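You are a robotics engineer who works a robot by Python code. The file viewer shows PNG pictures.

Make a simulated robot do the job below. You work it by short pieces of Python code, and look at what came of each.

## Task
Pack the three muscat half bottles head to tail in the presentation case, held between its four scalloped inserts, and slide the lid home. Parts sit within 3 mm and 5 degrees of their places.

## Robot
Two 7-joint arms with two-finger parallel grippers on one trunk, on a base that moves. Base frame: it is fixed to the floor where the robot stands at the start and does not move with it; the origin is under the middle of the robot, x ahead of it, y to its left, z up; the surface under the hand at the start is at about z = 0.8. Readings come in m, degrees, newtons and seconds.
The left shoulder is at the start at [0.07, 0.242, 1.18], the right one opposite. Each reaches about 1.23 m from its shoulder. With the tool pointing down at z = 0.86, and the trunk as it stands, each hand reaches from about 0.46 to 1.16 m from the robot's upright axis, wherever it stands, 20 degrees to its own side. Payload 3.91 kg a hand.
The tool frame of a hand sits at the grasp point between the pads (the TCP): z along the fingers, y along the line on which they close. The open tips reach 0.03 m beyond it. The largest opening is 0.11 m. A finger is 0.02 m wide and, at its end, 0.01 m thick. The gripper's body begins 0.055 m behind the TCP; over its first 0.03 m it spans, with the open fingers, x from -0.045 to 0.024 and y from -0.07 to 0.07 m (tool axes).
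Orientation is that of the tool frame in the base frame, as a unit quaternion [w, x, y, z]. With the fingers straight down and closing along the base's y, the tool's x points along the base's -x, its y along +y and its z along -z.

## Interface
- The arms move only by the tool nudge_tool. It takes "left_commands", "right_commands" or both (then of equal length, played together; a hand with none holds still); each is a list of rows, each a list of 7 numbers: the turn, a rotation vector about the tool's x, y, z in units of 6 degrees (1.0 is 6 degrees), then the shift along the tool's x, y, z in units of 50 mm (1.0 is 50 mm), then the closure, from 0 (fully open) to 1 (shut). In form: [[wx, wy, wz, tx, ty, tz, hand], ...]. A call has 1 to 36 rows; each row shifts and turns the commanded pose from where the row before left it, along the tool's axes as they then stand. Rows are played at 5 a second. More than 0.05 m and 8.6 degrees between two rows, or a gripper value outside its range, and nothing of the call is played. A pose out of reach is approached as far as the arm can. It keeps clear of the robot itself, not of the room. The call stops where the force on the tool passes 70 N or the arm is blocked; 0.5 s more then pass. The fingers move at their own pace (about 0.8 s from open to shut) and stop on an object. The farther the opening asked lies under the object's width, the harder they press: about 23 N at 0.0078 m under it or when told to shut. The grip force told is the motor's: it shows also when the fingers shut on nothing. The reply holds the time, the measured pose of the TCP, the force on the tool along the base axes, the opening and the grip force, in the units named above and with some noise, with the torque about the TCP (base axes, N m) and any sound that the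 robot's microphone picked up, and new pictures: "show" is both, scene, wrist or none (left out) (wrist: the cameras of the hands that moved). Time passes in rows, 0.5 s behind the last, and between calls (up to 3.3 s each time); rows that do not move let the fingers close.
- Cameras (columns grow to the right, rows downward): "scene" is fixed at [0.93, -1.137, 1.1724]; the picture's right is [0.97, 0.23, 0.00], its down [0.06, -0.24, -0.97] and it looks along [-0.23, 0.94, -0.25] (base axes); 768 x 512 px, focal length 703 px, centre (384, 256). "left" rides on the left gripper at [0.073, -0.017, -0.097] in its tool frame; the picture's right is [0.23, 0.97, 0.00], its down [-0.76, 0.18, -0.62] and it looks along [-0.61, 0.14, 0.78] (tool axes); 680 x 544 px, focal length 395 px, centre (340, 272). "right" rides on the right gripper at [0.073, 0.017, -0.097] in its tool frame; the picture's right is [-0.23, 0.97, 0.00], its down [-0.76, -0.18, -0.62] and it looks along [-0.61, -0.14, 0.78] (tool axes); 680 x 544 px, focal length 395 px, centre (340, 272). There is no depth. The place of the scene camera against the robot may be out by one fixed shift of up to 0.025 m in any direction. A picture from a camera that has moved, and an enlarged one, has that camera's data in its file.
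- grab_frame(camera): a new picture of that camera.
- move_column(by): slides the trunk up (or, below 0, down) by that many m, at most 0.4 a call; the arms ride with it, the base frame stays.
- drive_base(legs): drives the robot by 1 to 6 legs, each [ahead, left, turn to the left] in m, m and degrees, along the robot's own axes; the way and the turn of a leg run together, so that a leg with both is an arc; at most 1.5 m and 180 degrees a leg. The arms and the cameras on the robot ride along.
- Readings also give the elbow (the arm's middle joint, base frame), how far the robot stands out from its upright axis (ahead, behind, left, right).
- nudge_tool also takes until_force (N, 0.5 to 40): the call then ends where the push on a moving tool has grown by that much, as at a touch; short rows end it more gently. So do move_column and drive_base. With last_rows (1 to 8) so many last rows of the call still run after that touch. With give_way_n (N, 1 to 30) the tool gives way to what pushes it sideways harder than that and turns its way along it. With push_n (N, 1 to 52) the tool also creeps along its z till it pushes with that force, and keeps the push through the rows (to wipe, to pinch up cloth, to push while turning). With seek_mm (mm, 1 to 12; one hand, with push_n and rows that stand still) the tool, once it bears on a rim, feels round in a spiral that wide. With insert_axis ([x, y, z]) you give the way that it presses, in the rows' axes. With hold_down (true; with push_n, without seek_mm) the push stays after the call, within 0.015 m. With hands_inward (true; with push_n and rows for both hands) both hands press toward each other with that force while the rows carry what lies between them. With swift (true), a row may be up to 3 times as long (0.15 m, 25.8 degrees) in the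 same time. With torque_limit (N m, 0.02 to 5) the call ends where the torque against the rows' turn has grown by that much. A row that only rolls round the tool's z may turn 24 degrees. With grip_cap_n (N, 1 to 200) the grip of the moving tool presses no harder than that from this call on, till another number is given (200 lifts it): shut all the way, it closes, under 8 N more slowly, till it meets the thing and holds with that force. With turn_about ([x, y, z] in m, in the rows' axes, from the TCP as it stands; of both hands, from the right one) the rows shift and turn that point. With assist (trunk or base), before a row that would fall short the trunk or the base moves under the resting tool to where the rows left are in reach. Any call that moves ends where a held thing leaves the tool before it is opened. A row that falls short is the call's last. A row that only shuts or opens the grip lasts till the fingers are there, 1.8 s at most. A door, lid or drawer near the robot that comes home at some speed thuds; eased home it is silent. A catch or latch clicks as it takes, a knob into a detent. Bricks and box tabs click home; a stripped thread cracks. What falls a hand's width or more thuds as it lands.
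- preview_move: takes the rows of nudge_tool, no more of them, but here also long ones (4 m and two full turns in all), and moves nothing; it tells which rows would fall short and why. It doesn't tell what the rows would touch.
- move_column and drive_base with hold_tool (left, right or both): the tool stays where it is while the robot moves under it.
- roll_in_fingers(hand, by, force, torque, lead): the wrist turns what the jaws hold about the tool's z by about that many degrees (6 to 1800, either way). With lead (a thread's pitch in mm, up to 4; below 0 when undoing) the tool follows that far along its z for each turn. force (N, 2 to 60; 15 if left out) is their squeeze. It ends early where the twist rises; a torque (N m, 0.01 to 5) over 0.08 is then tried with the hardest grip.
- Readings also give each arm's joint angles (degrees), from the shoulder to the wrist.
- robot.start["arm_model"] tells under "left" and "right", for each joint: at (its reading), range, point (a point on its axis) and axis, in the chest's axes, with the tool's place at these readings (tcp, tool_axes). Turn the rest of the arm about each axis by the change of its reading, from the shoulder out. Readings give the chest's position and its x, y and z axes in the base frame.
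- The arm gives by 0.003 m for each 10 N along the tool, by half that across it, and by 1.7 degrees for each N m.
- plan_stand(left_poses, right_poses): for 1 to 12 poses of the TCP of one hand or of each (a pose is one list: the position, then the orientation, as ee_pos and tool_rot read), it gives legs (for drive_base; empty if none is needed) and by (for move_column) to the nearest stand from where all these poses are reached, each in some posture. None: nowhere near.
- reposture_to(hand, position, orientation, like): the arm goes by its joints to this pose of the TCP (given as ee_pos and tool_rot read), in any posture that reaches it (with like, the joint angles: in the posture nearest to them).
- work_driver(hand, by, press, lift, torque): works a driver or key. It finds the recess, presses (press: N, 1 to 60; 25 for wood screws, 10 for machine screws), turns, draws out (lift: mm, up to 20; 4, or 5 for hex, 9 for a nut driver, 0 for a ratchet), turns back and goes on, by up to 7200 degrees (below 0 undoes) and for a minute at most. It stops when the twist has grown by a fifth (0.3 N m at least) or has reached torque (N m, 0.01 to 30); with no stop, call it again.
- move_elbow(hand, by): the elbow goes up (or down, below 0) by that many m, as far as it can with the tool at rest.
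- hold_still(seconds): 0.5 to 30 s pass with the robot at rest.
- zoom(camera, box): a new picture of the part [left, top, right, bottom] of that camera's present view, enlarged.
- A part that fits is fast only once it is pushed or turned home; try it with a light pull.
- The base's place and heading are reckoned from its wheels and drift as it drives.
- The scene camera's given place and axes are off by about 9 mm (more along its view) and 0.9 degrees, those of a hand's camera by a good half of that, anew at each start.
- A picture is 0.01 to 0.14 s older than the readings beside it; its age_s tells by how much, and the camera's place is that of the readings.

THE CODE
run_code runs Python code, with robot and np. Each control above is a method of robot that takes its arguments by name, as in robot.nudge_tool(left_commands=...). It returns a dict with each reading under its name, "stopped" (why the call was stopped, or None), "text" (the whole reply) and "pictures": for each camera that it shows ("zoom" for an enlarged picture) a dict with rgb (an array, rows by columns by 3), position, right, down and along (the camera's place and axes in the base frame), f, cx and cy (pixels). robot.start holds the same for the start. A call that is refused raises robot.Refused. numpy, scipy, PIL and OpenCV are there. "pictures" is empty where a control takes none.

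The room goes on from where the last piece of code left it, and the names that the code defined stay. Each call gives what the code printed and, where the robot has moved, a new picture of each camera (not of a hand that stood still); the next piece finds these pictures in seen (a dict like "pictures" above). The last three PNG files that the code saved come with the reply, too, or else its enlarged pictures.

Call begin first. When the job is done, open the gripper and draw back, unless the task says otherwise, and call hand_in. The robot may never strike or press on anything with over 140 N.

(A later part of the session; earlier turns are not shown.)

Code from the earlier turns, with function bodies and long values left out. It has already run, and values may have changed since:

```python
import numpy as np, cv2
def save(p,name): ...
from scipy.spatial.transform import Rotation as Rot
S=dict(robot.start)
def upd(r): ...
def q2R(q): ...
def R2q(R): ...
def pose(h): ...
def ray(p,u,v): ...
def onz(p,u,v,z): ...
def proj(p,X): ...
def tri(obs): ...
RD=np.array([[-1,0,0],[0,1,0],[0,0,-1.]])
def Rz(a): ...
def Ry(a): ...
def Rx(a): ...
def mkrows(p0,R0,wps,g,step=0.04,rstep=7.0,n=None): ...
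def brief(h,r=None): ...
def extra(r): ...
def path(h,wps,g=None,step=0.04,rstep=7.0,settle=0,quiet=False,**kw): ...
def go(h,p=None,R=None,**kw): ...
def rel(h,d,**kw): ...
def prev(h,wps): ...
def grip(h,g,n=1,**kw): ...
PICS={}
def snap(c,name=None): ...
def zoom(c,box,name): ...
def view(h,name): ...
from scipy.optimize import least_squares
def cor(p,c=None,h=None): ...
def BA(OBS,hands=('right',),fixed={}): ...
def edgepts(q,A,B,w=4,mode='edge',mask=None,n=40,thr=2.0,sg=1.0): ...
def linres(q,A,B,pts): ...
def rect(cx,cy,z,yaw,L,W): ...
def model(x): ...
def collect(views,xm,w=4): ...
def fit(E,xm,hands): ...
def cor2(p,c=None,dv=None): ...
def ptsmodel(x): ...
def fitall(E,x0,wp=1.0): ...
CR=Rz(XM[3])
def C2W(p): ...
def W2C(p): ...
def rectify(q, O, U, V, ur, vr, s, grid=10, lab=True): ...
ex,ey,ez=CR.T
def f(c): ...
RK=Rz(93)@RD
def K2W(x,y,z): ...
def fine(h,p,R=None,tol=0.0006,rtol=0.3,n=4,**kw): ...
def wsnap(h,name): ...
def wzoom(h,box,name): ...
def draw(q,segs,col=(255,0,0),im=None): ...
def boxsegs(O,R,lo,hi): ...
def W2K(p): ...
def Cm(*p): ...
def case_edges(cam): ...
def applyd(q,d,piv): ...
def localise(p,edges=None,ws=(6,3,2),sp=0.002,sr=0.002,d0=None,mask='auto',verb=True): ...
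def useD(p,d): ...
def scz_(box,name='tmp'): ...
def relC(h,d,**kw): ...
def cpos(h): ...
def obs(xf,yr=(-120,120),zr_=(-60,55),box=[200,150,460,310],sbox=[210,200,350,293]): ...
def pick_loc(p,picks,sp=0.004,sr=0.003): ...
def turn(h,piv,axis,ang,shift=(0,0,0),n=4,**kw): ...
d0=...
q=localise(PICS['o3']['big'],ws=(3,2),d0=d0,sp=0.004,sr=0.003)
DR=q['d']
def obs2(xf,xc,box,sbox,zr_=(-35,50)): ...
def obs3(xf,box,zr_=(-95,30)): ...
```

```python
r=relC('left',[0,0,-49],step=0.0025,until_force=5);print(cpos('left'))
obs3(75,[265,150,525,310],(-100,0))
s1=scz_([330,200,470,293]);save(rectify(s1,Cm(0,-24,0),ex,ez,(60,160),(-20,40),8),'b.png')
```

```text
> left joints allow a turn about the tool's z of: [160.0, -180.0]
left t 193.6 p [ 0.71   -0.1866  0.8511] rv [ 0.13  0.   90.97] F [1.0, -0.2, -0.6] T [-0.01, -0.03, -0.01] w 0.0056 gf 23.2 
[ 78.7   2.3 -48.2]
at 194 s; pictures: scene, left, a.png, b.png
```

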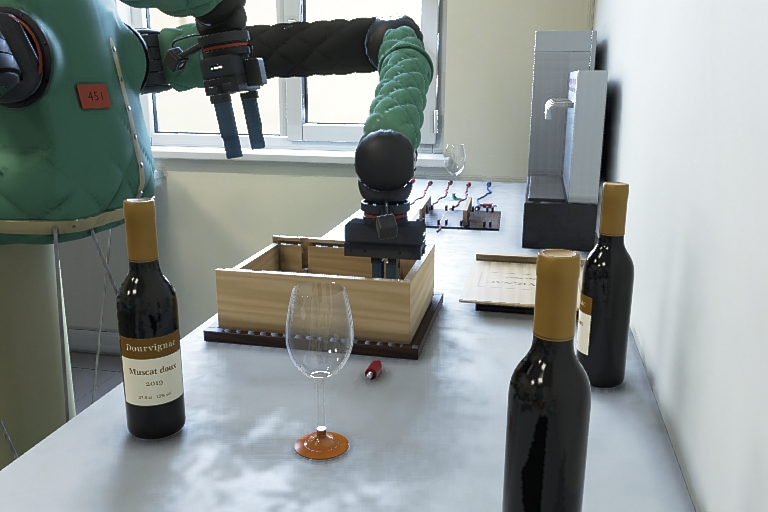

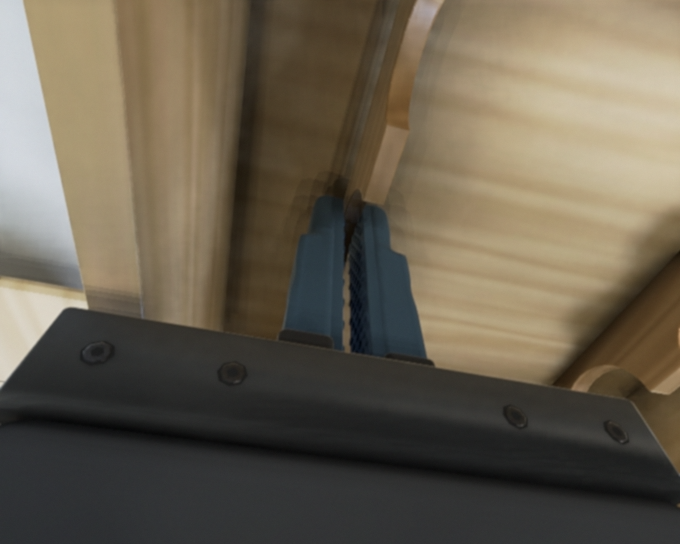

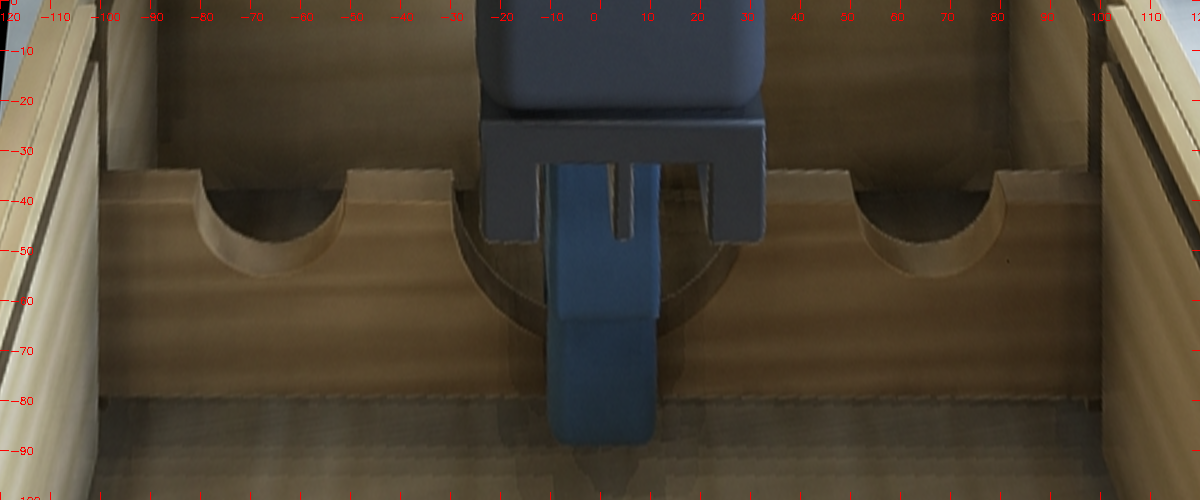

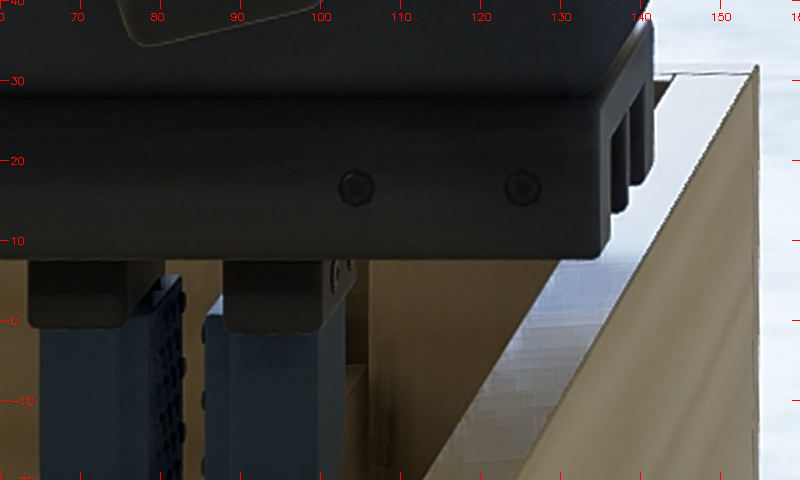

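```python
r=relC('left',[0,0,-5.5],step=0.001,until_force=3);print(cpos('left'))
grip('left',0.8,n=3)
relC('left',[0,0,50],step=0.01);relC('left',[0,0,100])
obs3(75,[265,150,525,310],(-100,0))
path('left',[([0.62,0.25,1.08],RK)])
p=view('right','o4');save(p['big']['rgb'][:700,330:1200],'b.png')
```

```text
> left joints allow a turn about the tool's z of: [160.0, -180.0]
left t 195.2 p [ 0.7095 -0.1863  0.8465] rv [ 0.13  0.   90.97] F [0.4, -1.8, 0.5] T [0.0, 0.02, -0.06] w 0.0056 gf 22.7 
[ 78.2   2.6 -52.8]
  > left_mean force: [-0.04, -0.32, -0.15]
  > right_mean force: [-0.06, -0.04, 0.22]
  > left joints allow a turn about the tool's z of: [160.0, -180.0]
left t 196.5 p [ 0.7093 -0.1865  0.8466] rv [ 0.13  0.   90.97] F [-0.4, -0.6, 0.2] T [0.0, -0.01, 0.02] w 0.0227 gf 0.0 
  > left joints allow a turn about the tool's z of: [160.0, -180.0]
left t 197.9 p [ 0.7114 -0.1866  0.895 ] rv [ 0.13  0.   90.89] F [-0.8, -0.7, 0.2] T [-0.02, 0.0, 0.01] w 0.0227 gf 0.1 
  > left joints allow a turn about the tool's z of: [160.0, -210.0]
left t 198.9 p [ 0.71   -0.1865  0.9961] rv [ 0.13  0.   90.97] F [-0.2, -0.2, -1.1] T [0.02, 0.06, 0.02] w 0.0227 gf 0.1 
  > left joints allow a turn about the tool's z of: [150.0, -200.0]
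left t 202.2 p [0.6221 0.2509 1.0818] rv [ 0.    0.26 92.92] F [0.5, 0.0, 0.3] T [0.0, -0.03, 0.02] w 0.0227 gf 0.1
at 203 s; pictures: scene, left, a.png, b.png
```

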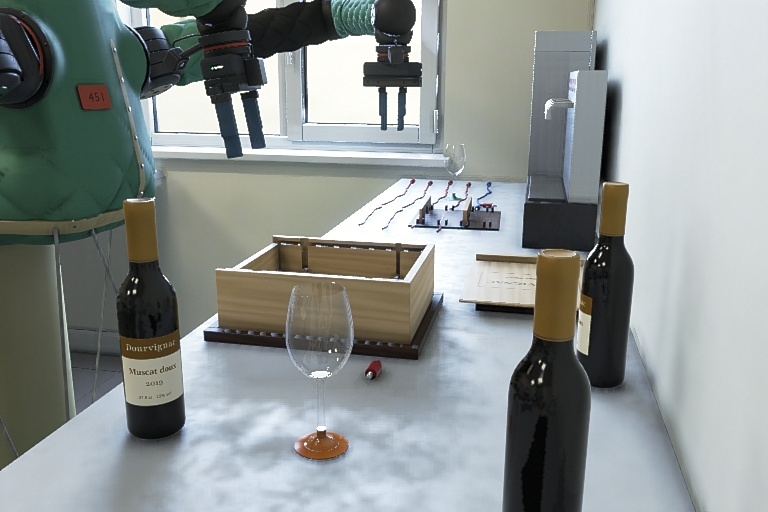

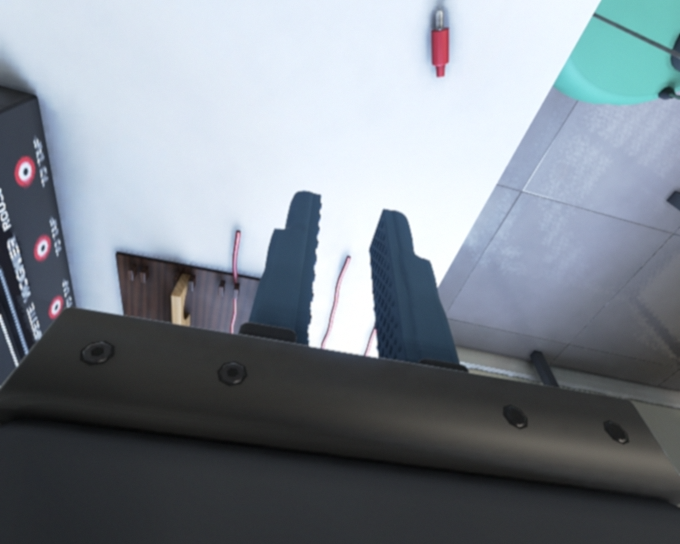

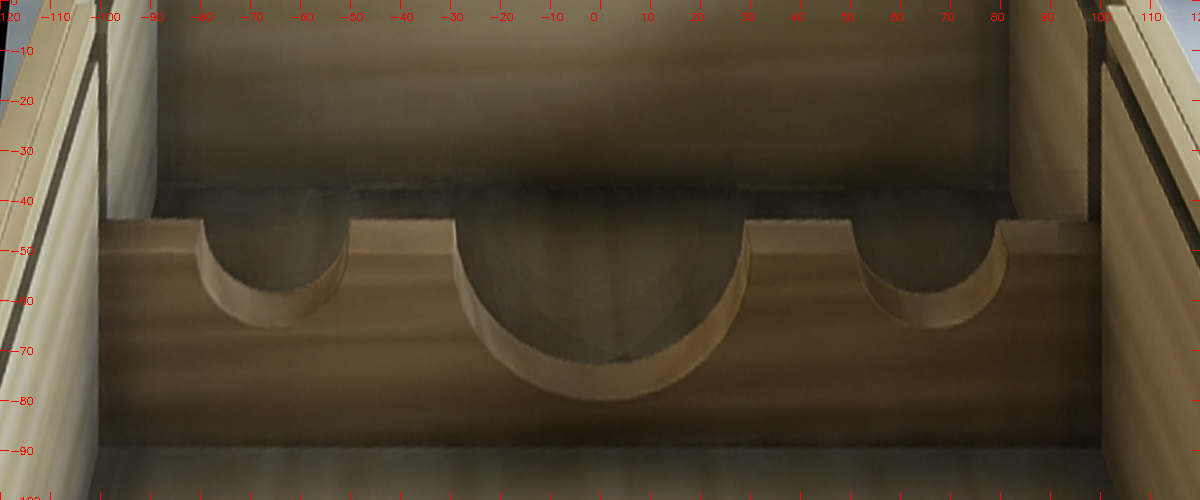

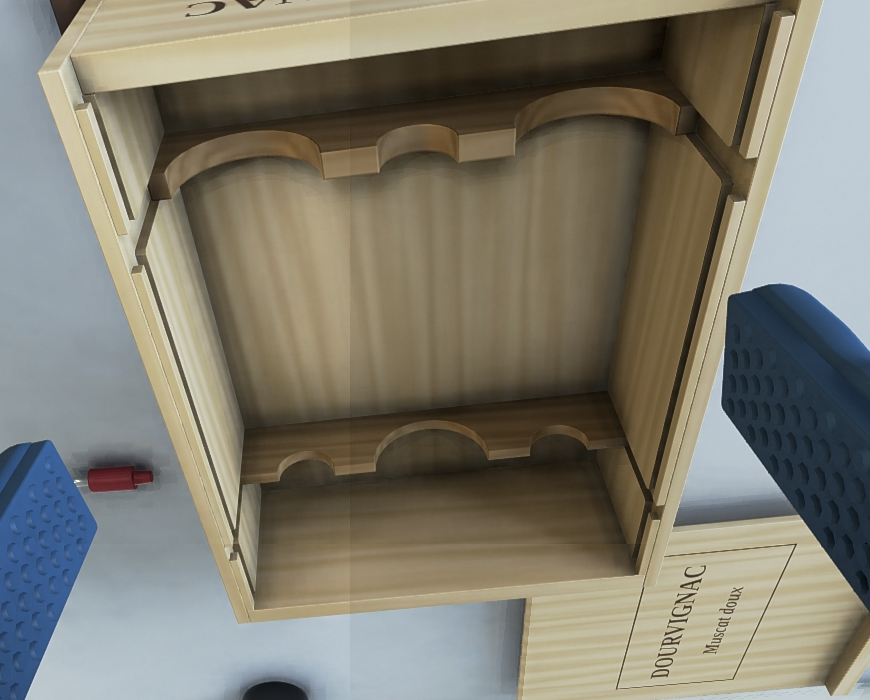

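```python
go('right',[0.52,-0.30,1.2],Rz(-30)@RD);
go('right',[0.55,-0.42,1.2],Rz(-20)@Ry(12)@RD);p=view('right','b0');save(p['big'],'a.png');print(S['right_elbow'])
zb=scz_([60,185,240,450]);PICS['zb1']=zb;save(zb,'b.png')
zb=scz_([480,170,700,512]);PICS['zb23']=zb;save(zb,'c.png')
print(PICS['zb1']['rgb'].shape,PICS['zb23']['rgb'].shape)
```

```text
> right joints allow a turn about the tool's z of: [270.0, -90.0]
right t 205.1 p [ 0.5196 -0.2986  1.1996] rv [  0.    -0.35 -29.91] F [-0.5, 0.4, 0.2] T [-0.02, 0.01, -0.01] w 0.1098 gf 0.0 
  > right joints allow a turn about the tool's z of: [290.0, -60.0]
right t 206.5 p [ 0.5503 -0.42    1.2015] rv [  2.54  11.77 -19.97] F [-0.1, -0.5, 0.3] T [0.0, 0.01, 0.0] w 0.1098 gf 0.1 
[0.2169, -0.7587, 1.2698]
(512, 768, 3) (512, 768, 3)
at 207 s; pictures: scene, right, a.png, b.png, c.png
```

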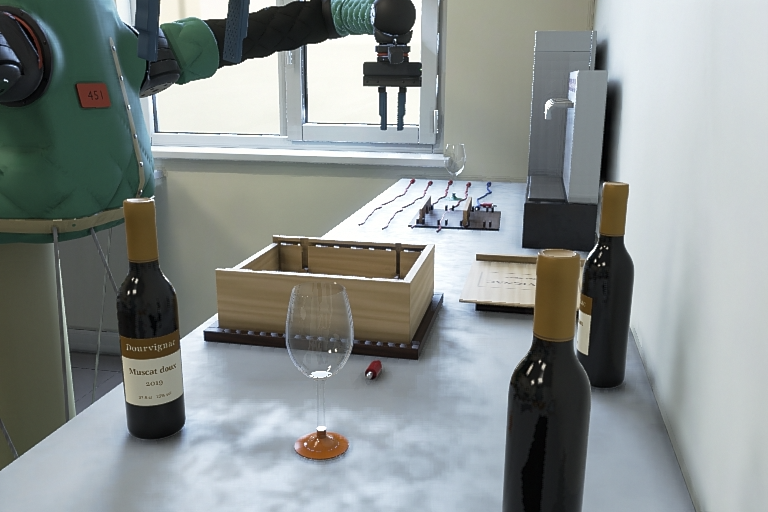

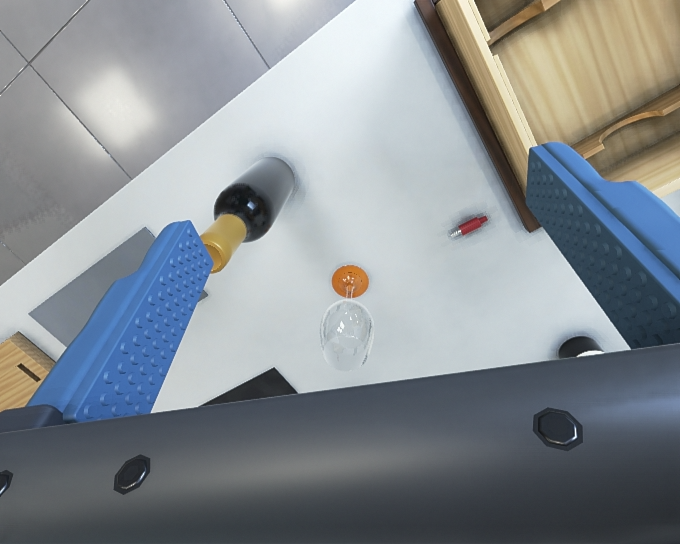

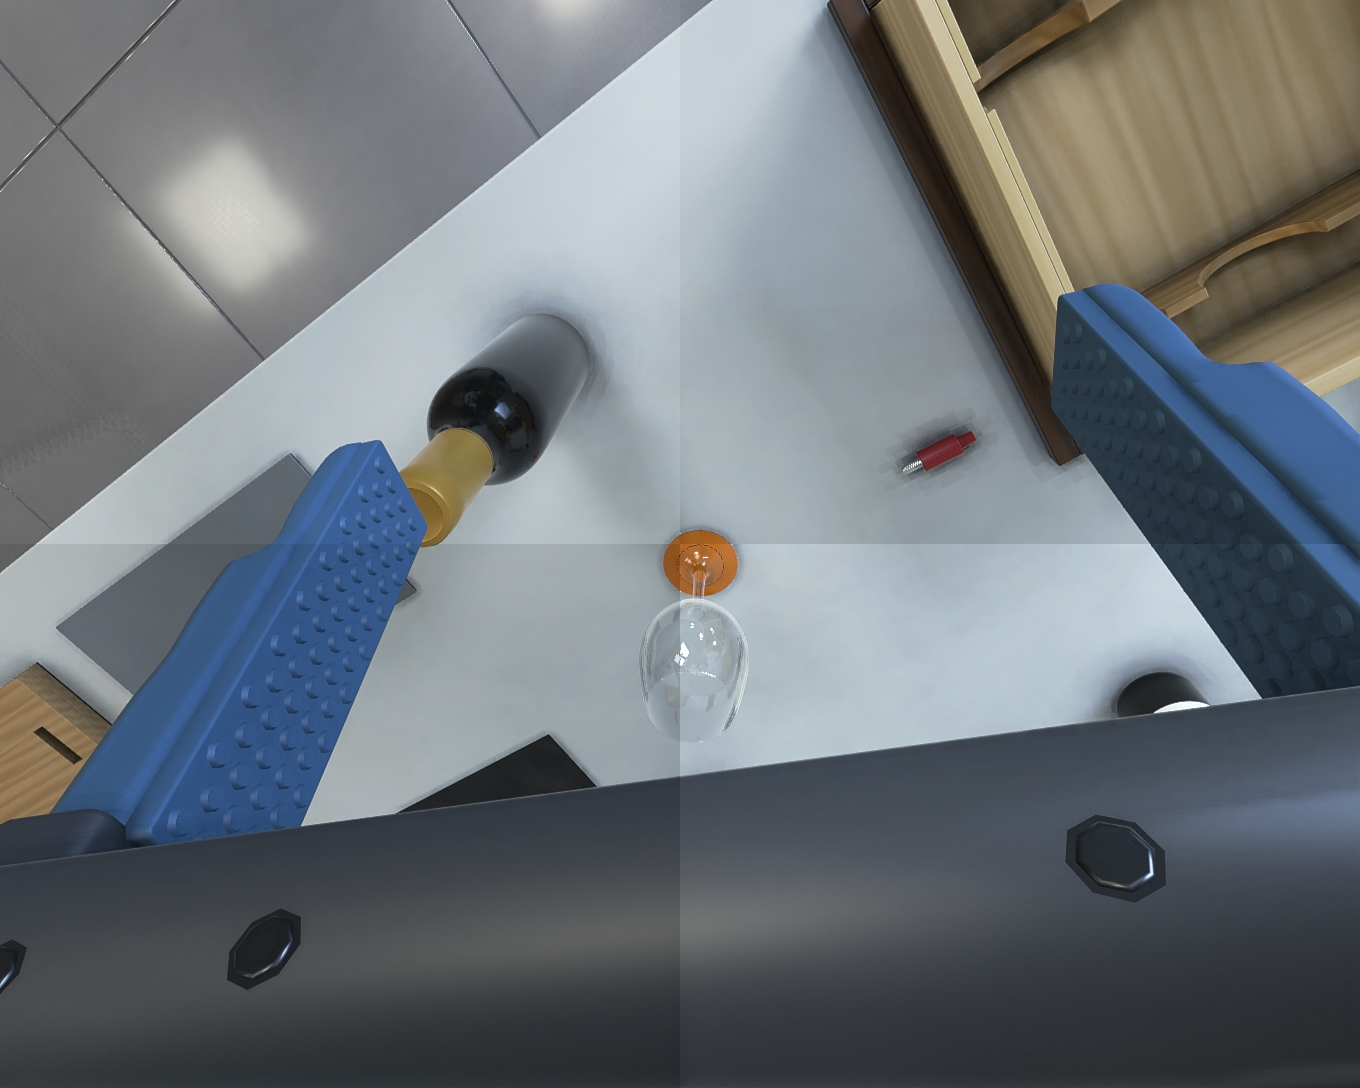

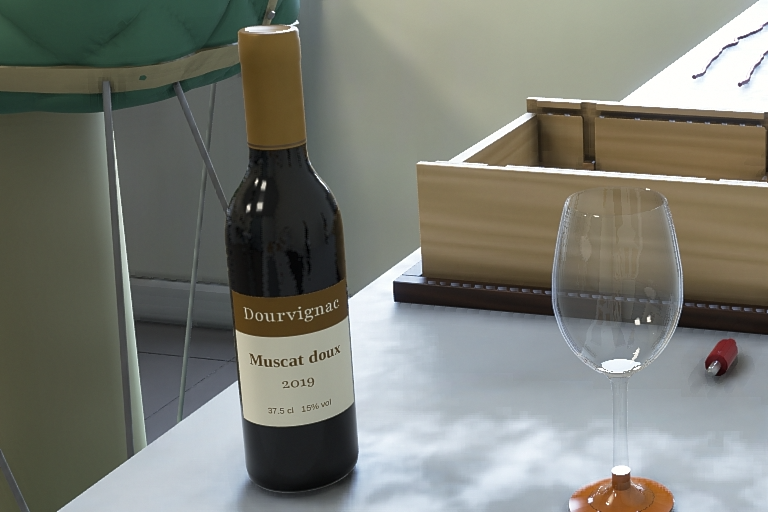

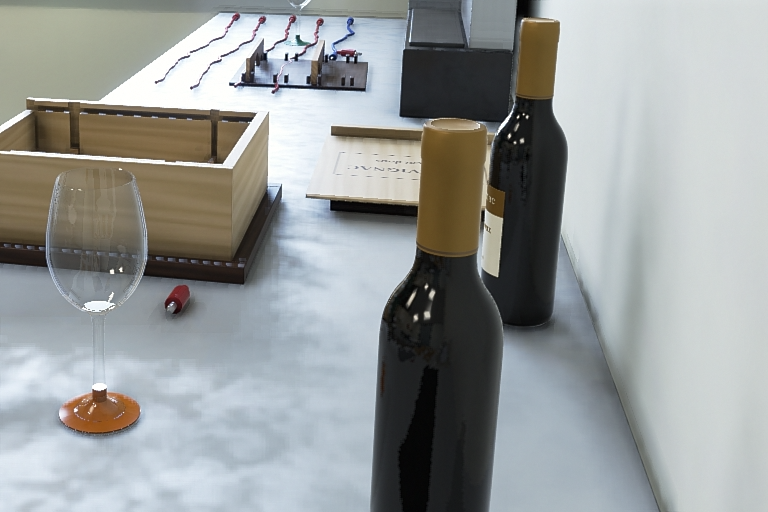

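```python
Q7=cor2(PICS['r7']['big']);Qb=cor(PICS['b0']['big']);Z1=PICS['zb1'];Z2=PICS['zb23']
B1,e=tri([(Z1,268.5,29.5),(Q7,49,361)]);print('b1 top',B1,e)
print('b1 base',onz(Z1,301,472,0.8),onz(Qb,548,356,0.803))
print('glass',tri([(Z2,99,411),(Qb,700,563),(Q7,488,416)]), onz(Qb,700,563,0.803))
print('b2',onz(Z2,521,314,0.80),onz(Z2,540,20,B1[2]),'b3',onz(Z2,455,125,B1[2]))
def bottle_rect(q,B,s=4):
    d=B-q['position'];d[2]=0;d/=np.linalg.norm(d);U=np.array([d[1],-d[0],0])
    return rectify(q,[B[0],B[1],0.8],U,[0,0,1],(-45,45),(-25,265),s)
za=scz_([90,185,210,265]);zb=scz_([80,240,230,340]);zc=scz_([80,350,230,450])
save(np.hstack([bottle_rect(q,B1) for q in(Z1,za,zb,zc,Q7)]),'a.png')
```

```text
b1 top [ 0.5506 -0.5554  1.04  ] [0.0, 0.0]
b1 base [ 0.5518 -0.5609  0.8   ] [ 0.5509 -0.5536  0.803 ]
glass (array([ 0.7295, -0.5522,  0.8014]), [0.4, 0.6, 0.8]) [ 0.7283 -0.5513  0.803 ]
b2 [ 1.0141 -0.3214  0.8   ] [ 1.0093 -0.318   1.04  ] b3 [ 0.9431 -0.6729  1.04  ]
at 207 s; pictures: a.png
```

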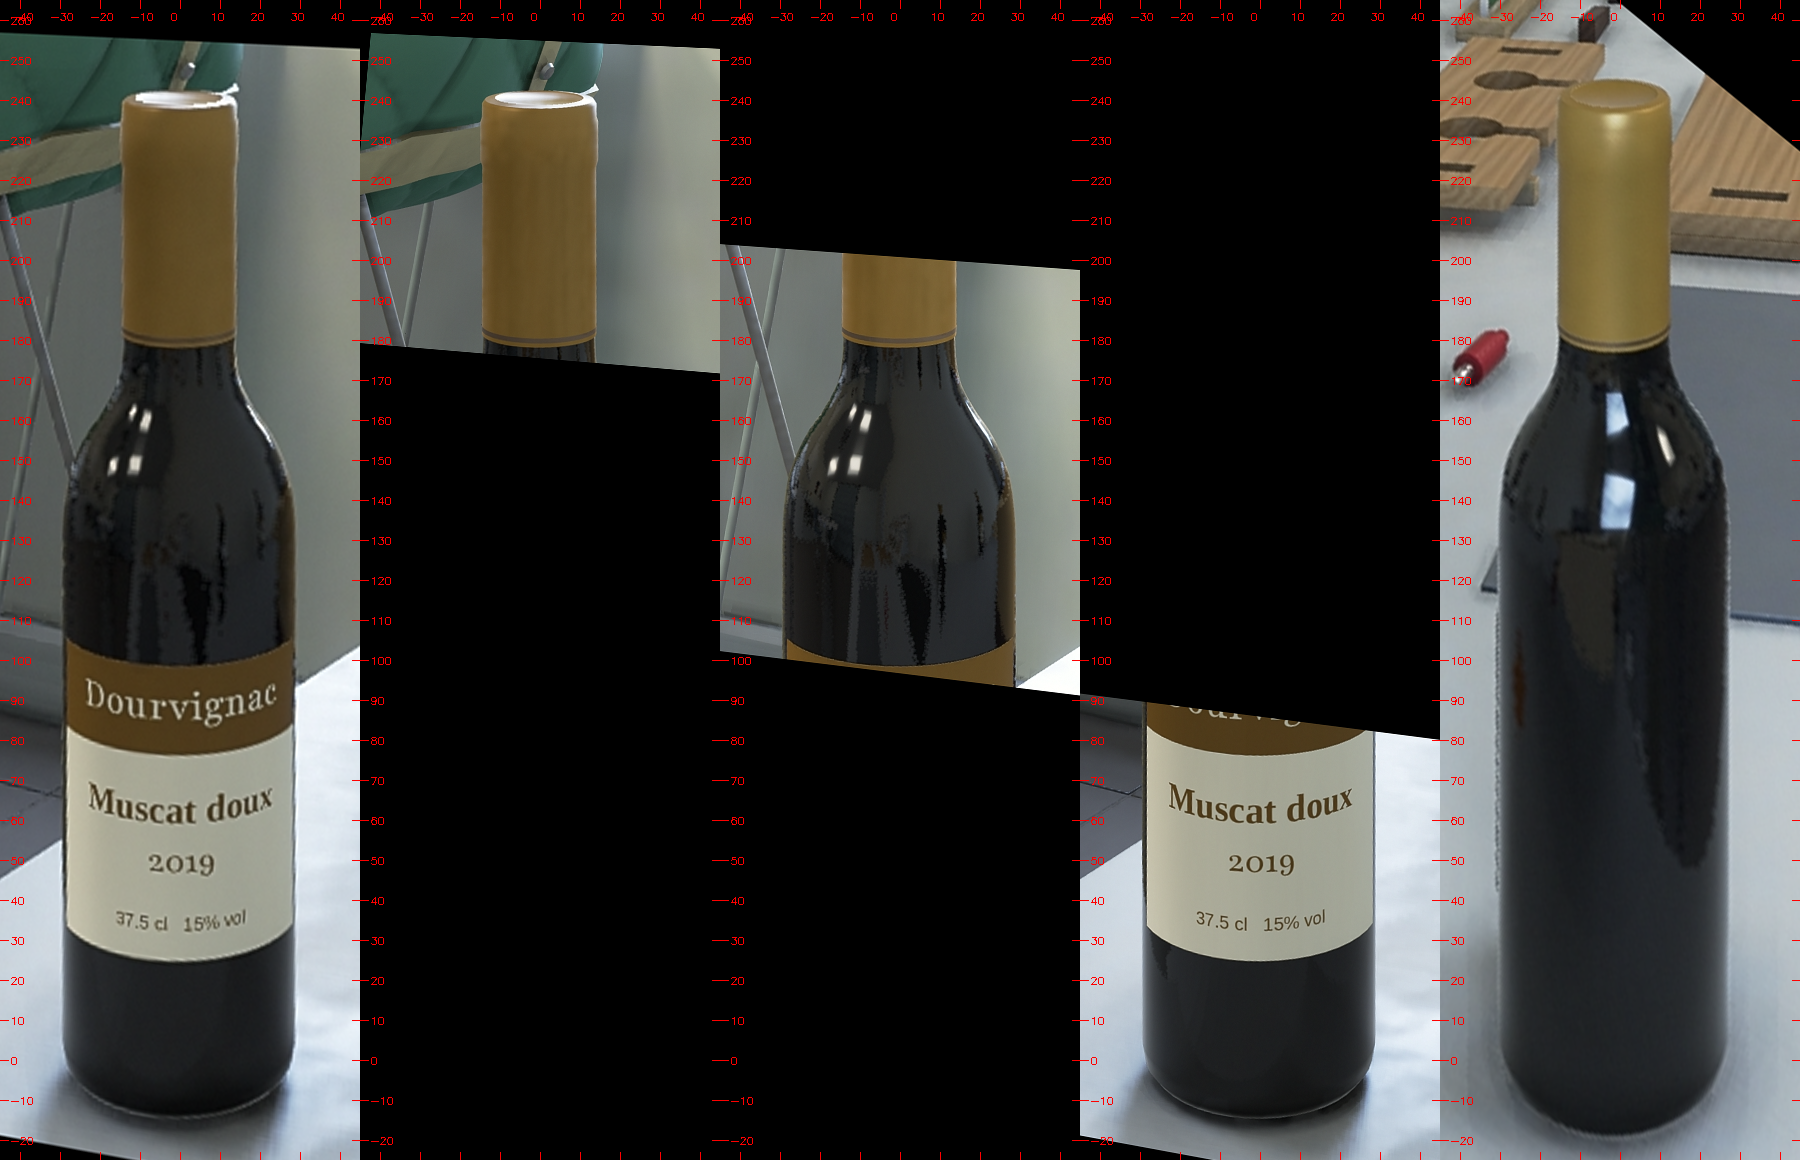

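```python
z=scz_([330,0,470,140]);tp,tR=pose('left')
save(rectify(z,tp+tR[:,0]*0.01,-tR[:,1],-tR[:,2],(-75,75),(-40,230),5),'a.png')
z=scz_([350,70,440,135])
save(rectify(z,tp+tR[:,0]*0.01,-tR[:,1],-tR[:,2],(-40,40),(-40,62),12,grid=5),'b.png')
print(S['left_gripper_width'])
```

```text
0.0227
at 207 s; pictures: a.png, b.png
```

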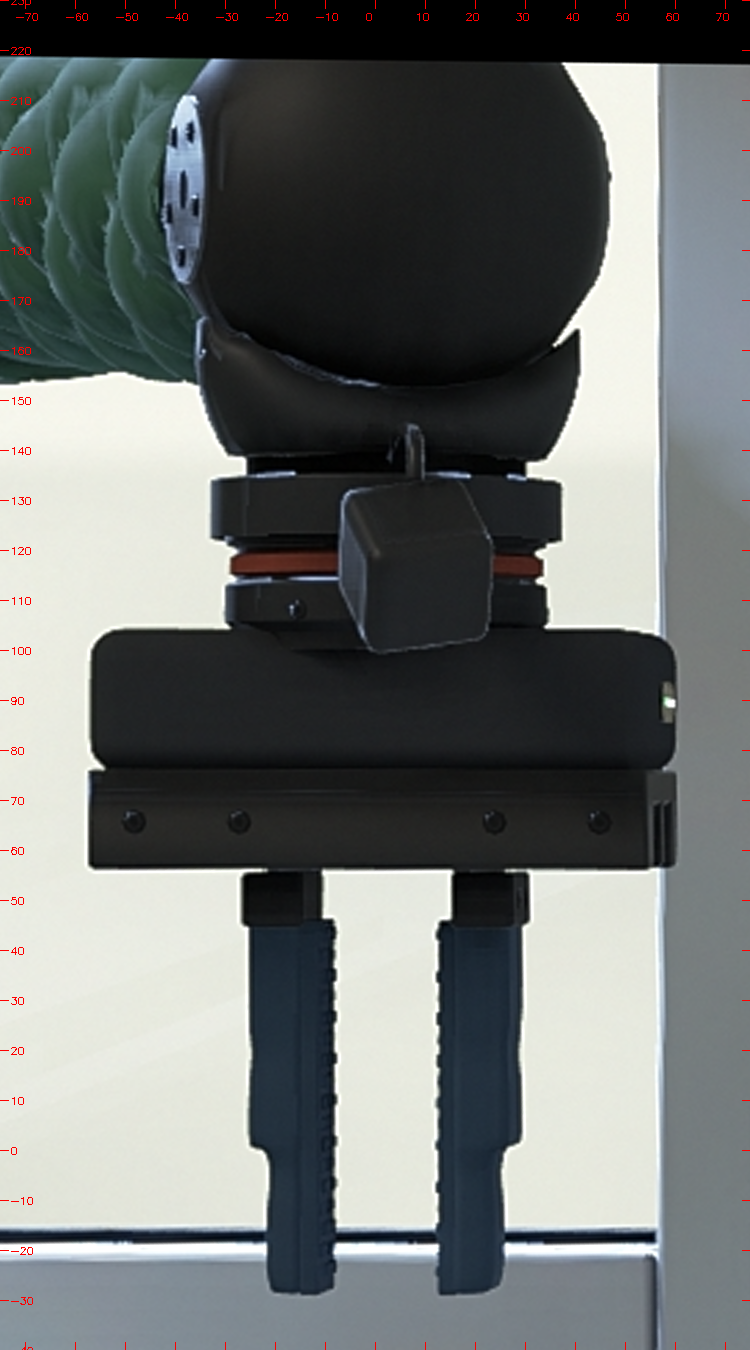

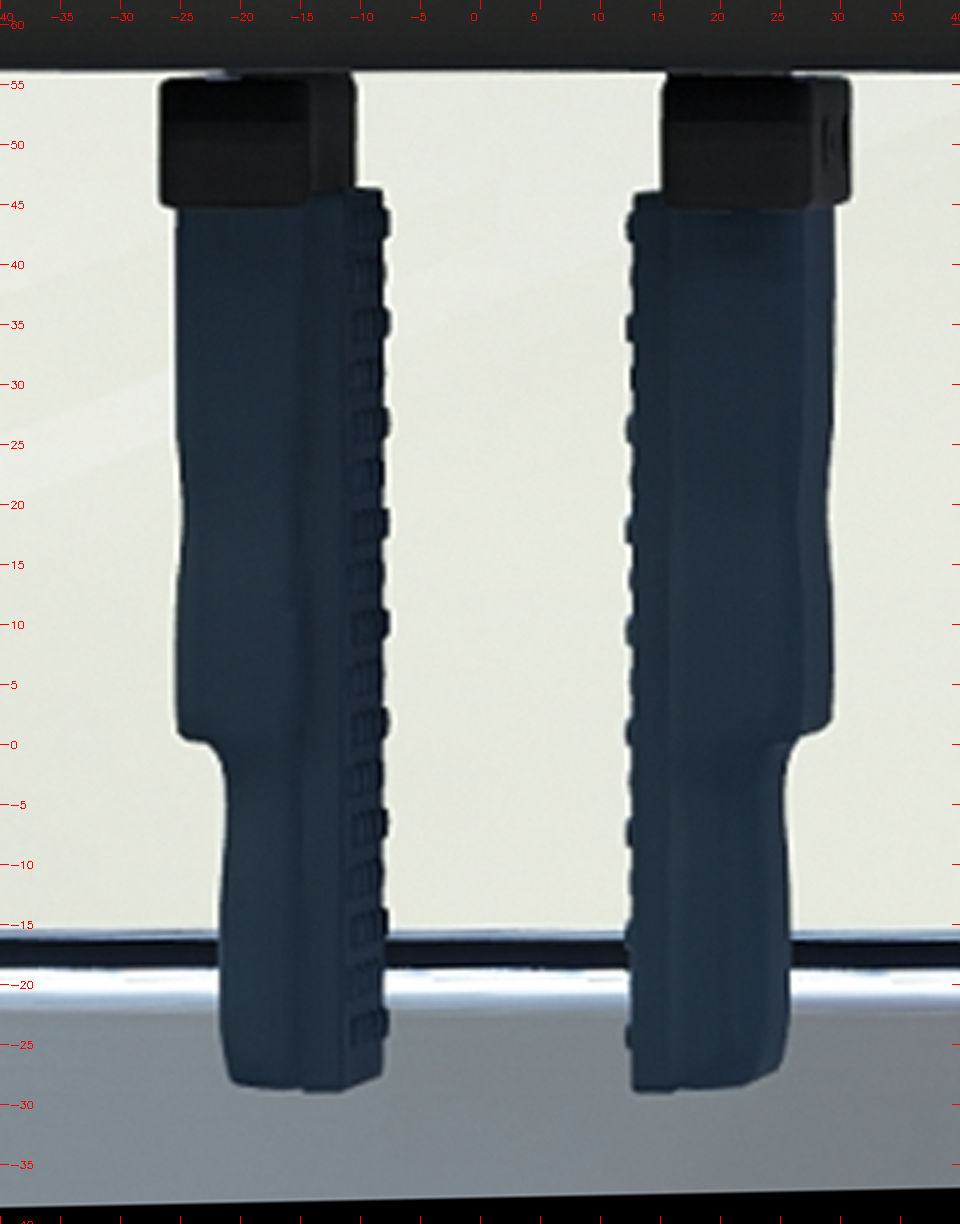

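```python
AM=robot.start['arm_model']
def fk(h,q,chest=None):
    m=AM[h];R=np.eye(3);t=np.zeros(3);pts=[]
    for i in range(7):
        a=np.array(m['axis'][i]);a/=np.linalg.norm(a);p=np.array(m['point'][i]);pts.append(R@p+t)
        Q=Rot.from_rotvec(a*np.radians(q[i]-m['at'][i])).as_matrix()
        t=R@(p-Q@p)+t;R=R@Q
    tcp=R@np.array(m['tcp'])+t;Rt=R@np.array(m['tool_axes']).T
    Cp=np.array(S['chest position']) if chest is None else np.array(chest);CA=np.array(S['chest axes']).T
    return Cp+CA@tcp,CA@Rt,np.array([Cp+CA@p for p in pts])
for h in('left','right'):
    p,R,pts=fk(h,S[h+'_joint angles']);print(p-pose(h)[0],np.degrees(Rot.from_matrix(R.T@pose(h)[1]).magnitude()),pts[3],S[h+'_elbow'])
def ik(h,p,R,q0,ez_=None,chest=None):
    lo,hi=np.array(AM[h]['range']).T
    def f(q):
        a,b,pts=fk(h,q,chest);r=[*((a-p)*1000),*(Rot.from_matrix(b.T@R).as_rotvec()*300),*((q-q0)*0.01)]
        if ez_ is not None:r.append((pts[3][2]-ez_)*100)
        return r
    s=least_squares(f,np.clip(q0,lo+1,hi-1),bounds=(lo,hi));return s.x,np.linalg.norm(s.fun[:6]),fk(h,s.x,chest)[2]
def Rside(az):  # hand lies at azimuth az from the bottle, tool x up
    z=-np.array([np.cos(np.radians(az)),np.sin(np.radians(az)),0]);x=np.array([0,0,1.]);return np.array([x,np.cross(z,x),z]).T
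def Rlay(lean): # neck to case +x; lean>0: hand leans to +y
    return CR@Rx(-lean)@Rz(180)@RD
T_=8e-3
def tcp_for(axis_pt,R,t=T_): return axis_pt-R[:,2]*(0.029-t)
for h,name,R,c_ in[('right','R slot',Rlay(45),Cm(-28,-66,-51)),('right','L slot',Rlay(-45),Cm(-28,66,-51)),('left','R slot',Rlay(45),Cm(-28,-66,-51)),('right','side180',Rside(180),np.array([.551,-.555,.892])),('right','side-102',Rside(-102),np.array([.551,-.555,.892])),('right','side-140',Rside(-140),np.array([.551,-.555,.892]))]:
    for ez_ in(1.1,1.25,1.4):
        q0=np.array([100,40,-100,110,-60,80,40.]) if h=='right' else np.array([100,20,-100,110,-70,70,90.])
        q,e,pts=ik(h,tcp_for(c_,R),R,q0,ez_);print(h,name,q.round(0),round(e,1),'elbow',pts[3].round(2),'wrist',pts[5].round(2))
```

```text
[-0.0087  0.0005  0.0059] 0.44296592472558083 [0.3613 0.6813 1.3095] [0.3635, 0.6846, 1.3078]
[-0.0092  0.0008  0.005 ] 0.5296435107598529 [ 0.2156 -0.7581  1.268 ] [0.2169, -0.7587, 1.2698]
right R slot [  90.   40. -113.  121. -109.  115.   81.] 1.1 elbow [ 0.5  -0.57  1.17] wrist [ 0.6  -0.11  1.  ]
right R slot [ 101.   35. -126.  121. -102.  105.   84.] 0.0 elbow [ 0.52 -0.53  1.25] wrist [ 0.6  -0.11  1.  ]
right R slot [ 117.   21. -147.  121.  -91.   83.   87.] 0.1 elbow [ 0.54 -0.41  1.39] wrist [ 0.6  -0.11  1.  ]
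right L slot [ 74.  61. -94. 122. -77.  42.  47.] 0.0 elbow [ 0.36 -0.7   1.1 ] wrist [ 0.6  -0.27  1.  ]
right L slot [ 105.   53. -132.  122.  -55.   24.   33.] 0.0 elbow [ 0.41 -0.66  1.25] wrist [ 0.6  -0.27  1.  ]
right L slot [ 116.   45. -147.  122.  -25.   16.    6.] 0.6 elbow [ 0.44 -0.61  1.33] wrist [ 0.6  -0.27  1.  ]
left R slot [  81.   19. -102.  109. -107.   34.   96.] 0.0 elbow [0.59 0.38 1.1 ] wrist [ 0.6  -0.11  1.  ]
left R slot [  99.   12. -121.  109. -106.   15.  109.] 0.0 elbow [0.6  0.33 1.25] wrist [ 0.6  -0.11  1.  ]
left R slot [ 110.    4. -133.  109. -160.    3.  172.] 1.0 elbow [0.59 0.25 1.35] wrist [ 0.6  -0.11  1.  ]
right side180 [ 136.  137. -147.  131. -164.   11.   36.] 35.5 elbow [-0.18 -0.62  0.89] wrist [ 0.32 -0.58  0.92]
right side180 [ 135.  137. -147.  131. -164.   10.   36.] 35.8 elbow [-0.18 -0.63  0.89] wrist [ 0.32 -0.58  0.92]
right side180 [ 135.  136. -147.  131. -164.   10.   37.] 36.2 elbow [-0.17 -0.63  0.89] wrist [ 0.32 -0.58  0.92]
right side-102 [ 115.   92. -147.   98.    4.   73. -123.] 0.5 elbow [ 0.08 -0.78  1.15] wrist [ 0.51 -0.76  0.89]
right side-102 [ -34.  102.  -11.   98.   20.   76. -138.] 0.0 elbow [ 0.16 -0.77  1.25] wrist [ 0.51 -0.76  0.89]
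right side-102 [ -56.  135.  -25.   98.   53.   99. -167.] 0.4 elbow [ 0.4  -0.64  1.36] wrist [ 0.51 -0.76  0.89]
right side-140 [ 112.  109. -140.  115. -162.  -35.   46.] 0.0 elbow [-0.06 -0.76  1.1 ] wrist [ 0.39 -0.69  0.89]
right side-140 [  26.  101.  -72.  115. -128.  -48.   18.] 0.0 elbow [ 0.05 -0.78  1.25] wrist [ 0.39 -0.69  0.89]
right side-140 [-48. 131. -32. 115. -96. -88.   2.] 0.1 elbow [ 0.35 -0.66  1.39] wrist [ 0.39 -0.69  0.89]
at 207 s; pictures: none, as the robot has not moved
```

```python
path('right',[([0.53,-0.55,1.2],Rz(-102)@Ry(5)@RD)]);p=view('right','b1');save(p['big'],'a.png');print(S['right_elbow'],S['right_joint angles'])
B1=np.array([0.5508,-0.5552,0.8])
RS=Rside(-102);tg=tcp_for(B1+[0,0,0.092],RS)
RDn=Rz(-102)@RD
def slerp(Ra,Rb,t): return Ra@Rot.from_rotvec(Rot.from_matrix(Ra.T@Rb).as_rotvec()*t).as_matrix()
wps=[(tg-RS[:,2]*0.08+[0,0,0.27],slerp(RDn,RS,0.3)),(tg-RS[:,2]*0.07+[0,0,0.13],RS),(tg-RS[:,2]*0.07,RS),(tg,RS),(tg+[0,0,0.2],RS)]
prev('right',wps)
```

```text
> right joints allow a turn about the tool's z of: [210.0, -120.0]
right t 210.5 p [ 0.5303 -0.5506  1.2011] rv [   3.94    3.67 -101.79] F [0.5, 0.4, -1.1] T [0.02, -0.07, 0.01] w 0.1098 gf 0.1 
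[0.1096, -0.783, 1.2048] [121.5, 89.0, -96.4, 119.3, -73.2, 108.2, -44.2]
every row is in reach
at 211 s; pictures: scene, right, a.png
```

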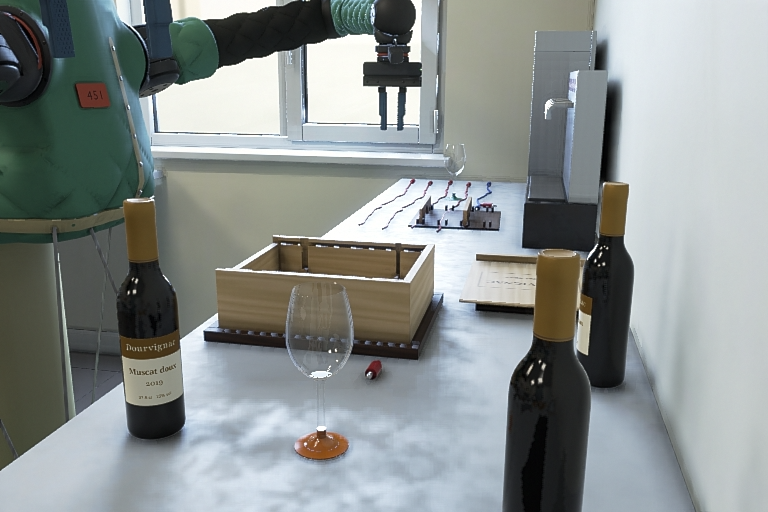

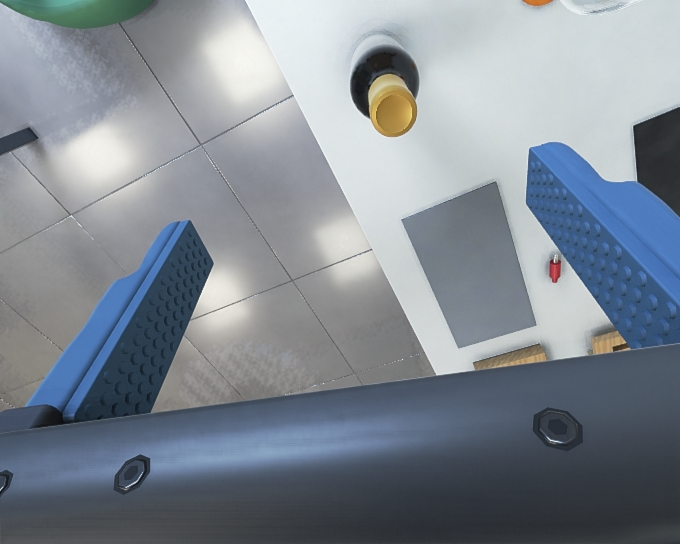

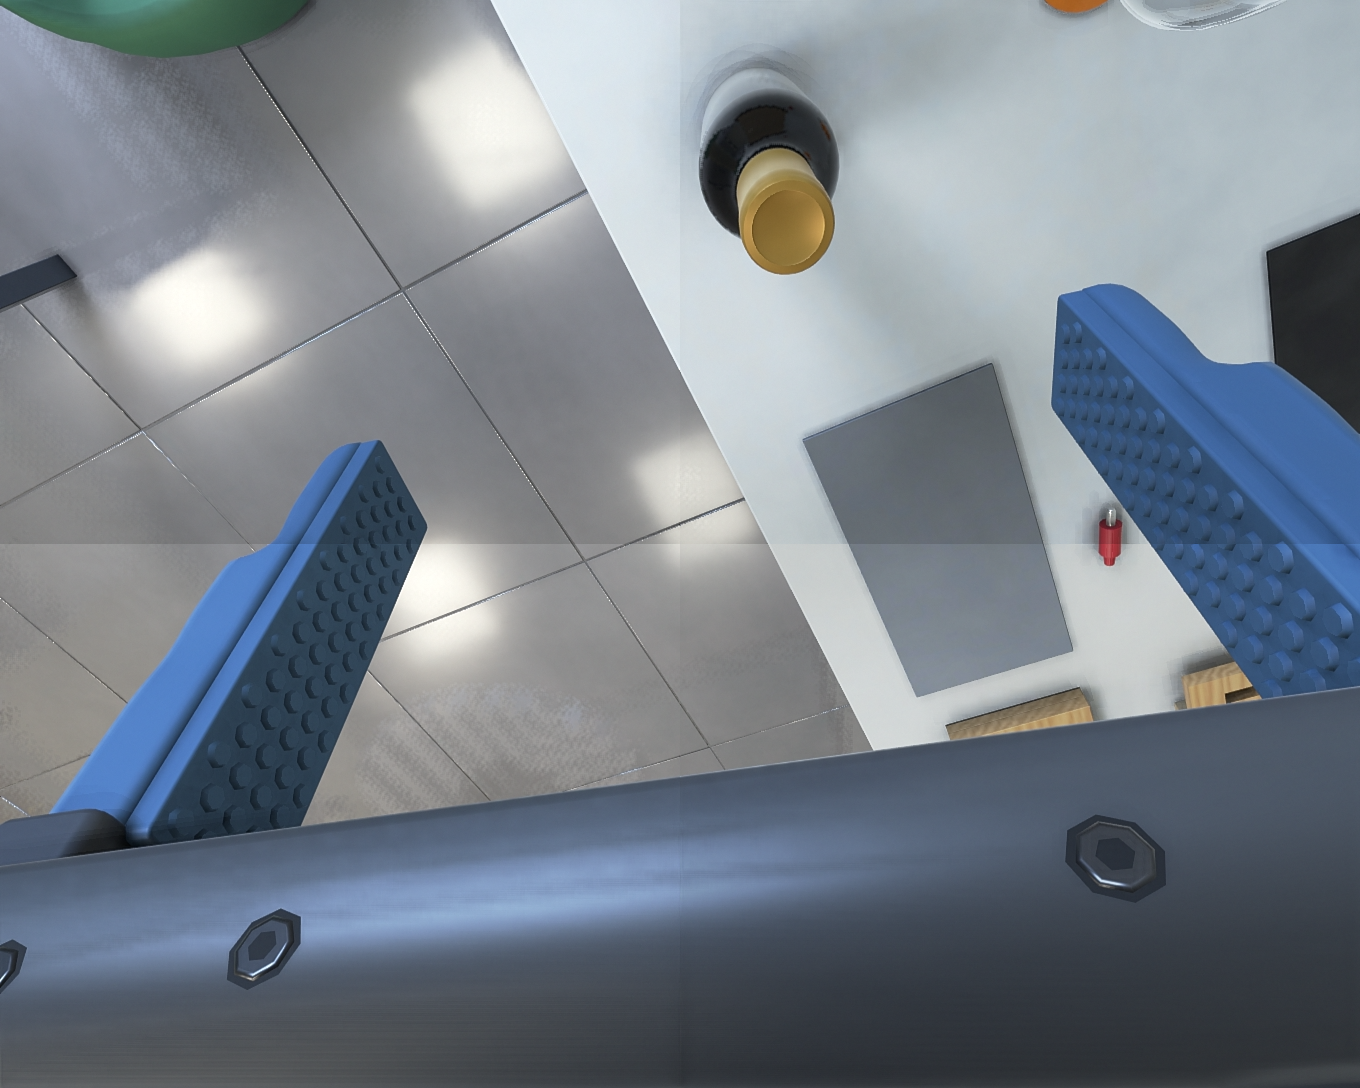

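```python
q=cor(PICS['b1']['big']);print(onz(q,787,226,1.038),onz(q,948,725,0.81),onz(q,1186,680,0.82))
r=path('right',[(tg-RS[:,2]*0.07+[0,0,0.30],RDn),wps[0]]);print(S['right_elbow'],S['right_joint angles'])
r=path('right',[wps[1]]);print(S['right_elbow'],S['right_joint angles'])
```

```text
[ 0.5496 -0.5543  1.038 ] [ 0.5277 -1.0513  0.81  ] [ 0.7138 -1.0621  0.82  ]
  > right joints allow a turn about the tool's z of: [230.0, -110.0]
right t 212.9 p [ 0.5304 -0.6531  1.1635] rv [  24.06   19.04 -100.09] F [-0.5, -0.1, 0.1] T [0.0, 0.04, 0.04] w 0.1098 gf 0.0 
[0.04, -0.7812, 1.1591] [116.0, 97.9, -95.0, 107.7, -62.2, 98.3, -61.0]
  > right joints allow a turn about the tool's z of: [280.0, -100.0]
right t 215.2 p [ 0.5313 -0.6452  1.0206] rv [ 77.93  63.31 -77.79] F [0.2, -0.7, 0.9] T [0.04, 0.0, 0.02] w 0.1098 gf 0.1 
[0.0004, -0.7751, 1.1255] [113.5, 102.5, -124.8, 98.6, -4.9, 80.1, -101.5]
at 215 s; pictures: scene, right
```

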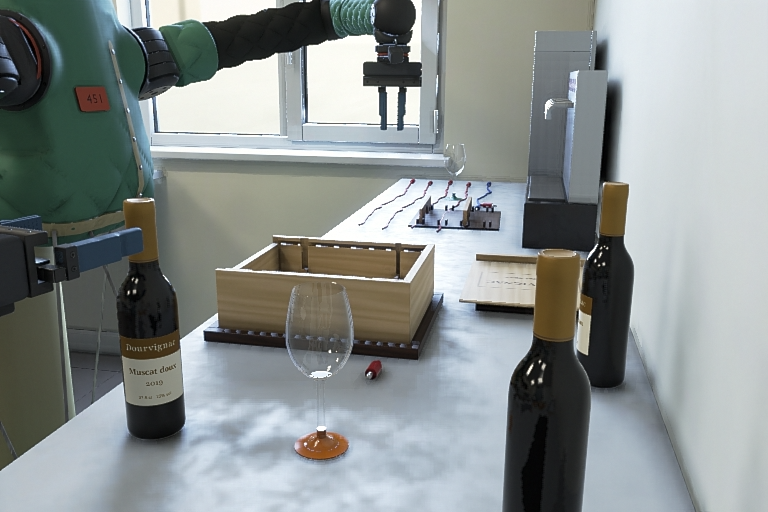

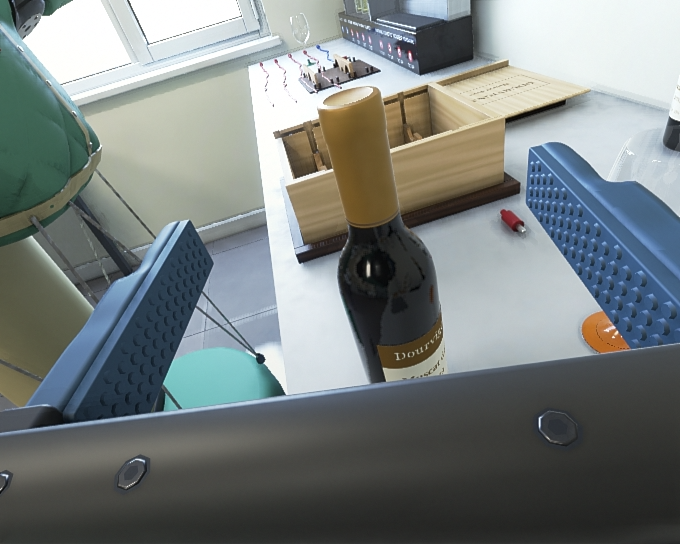

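```python
B1=np.array([0.5502,-0.5547,0.8]);tg=tcp_for(B1+[0,0,0.092],RS,0.009)
path('right',[(tg-RS[:,2]*0.07,RS)],step=0.025);print(S['right_elbow'],S['right_joint angles'])
r=go('right',tg,RS,step=0.008,settle=2);print(RS.T@(pose('right')[0]-tg))
p=view('right','g1');q=cor(p['big'])
def cyl(O,ax,r,h,n=36):
    u=np.cross(ax,[0.3,0.5,0.1]);u/=np.linalg.norm(u);v=np.cross(ax,u)
    P=[O+ax*h+r*(u*np.cos(a)+v*np.sin(a)) for a in np.linspace(0,2*np.pi,n+1)];return list(zip(P[:-1],P[1:]))
Z=np.array([0,0,1.])
save(draw(q,sum([cyl(B1,Z,0.029,h) for h in(0.035,0.083,0.105)],[])+cyl(B1,Z,0.0142,0.181))[:850,250:1200],'a.png')
save(scz_([0,280,260,453]),'b.png')
```

```text
> right joints allow a turn about the tool's z of: [290.0, -50.0]
right t 217.4 p [ 0.5321 -0.6428  0.8896] rv [ 77.73  63.26 -77.87] F [-0.5, -0.2, -0.8] T [-0.01, 0.01, 0.01] w 0.1098 gf 0.1 
[0.066, -0.7821, 1.1568] [101.4, 94.3, -132.8, 92.4, 3.3, 80.6, -122.2]
  > left_mean force: [-0.26, 0.15, 0.1]
  > right_mean force: [0.11, 0.0, 0.07]
  > right joints allow a turn about the tool's z of: [290.0, -50.0]
right t 219.7 p [ 0.5464 -0.5738  0.8953] rv [ 78.15  63.09 -78.15] F [0.0, 0.1, -0.3] T [-0.02, 0.02, -0.04] w 0.1098 gf 0.0 
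[0.0033 0.0003 0.0005]
at 220 s; pictures: scene, right, a.png, b.png
```

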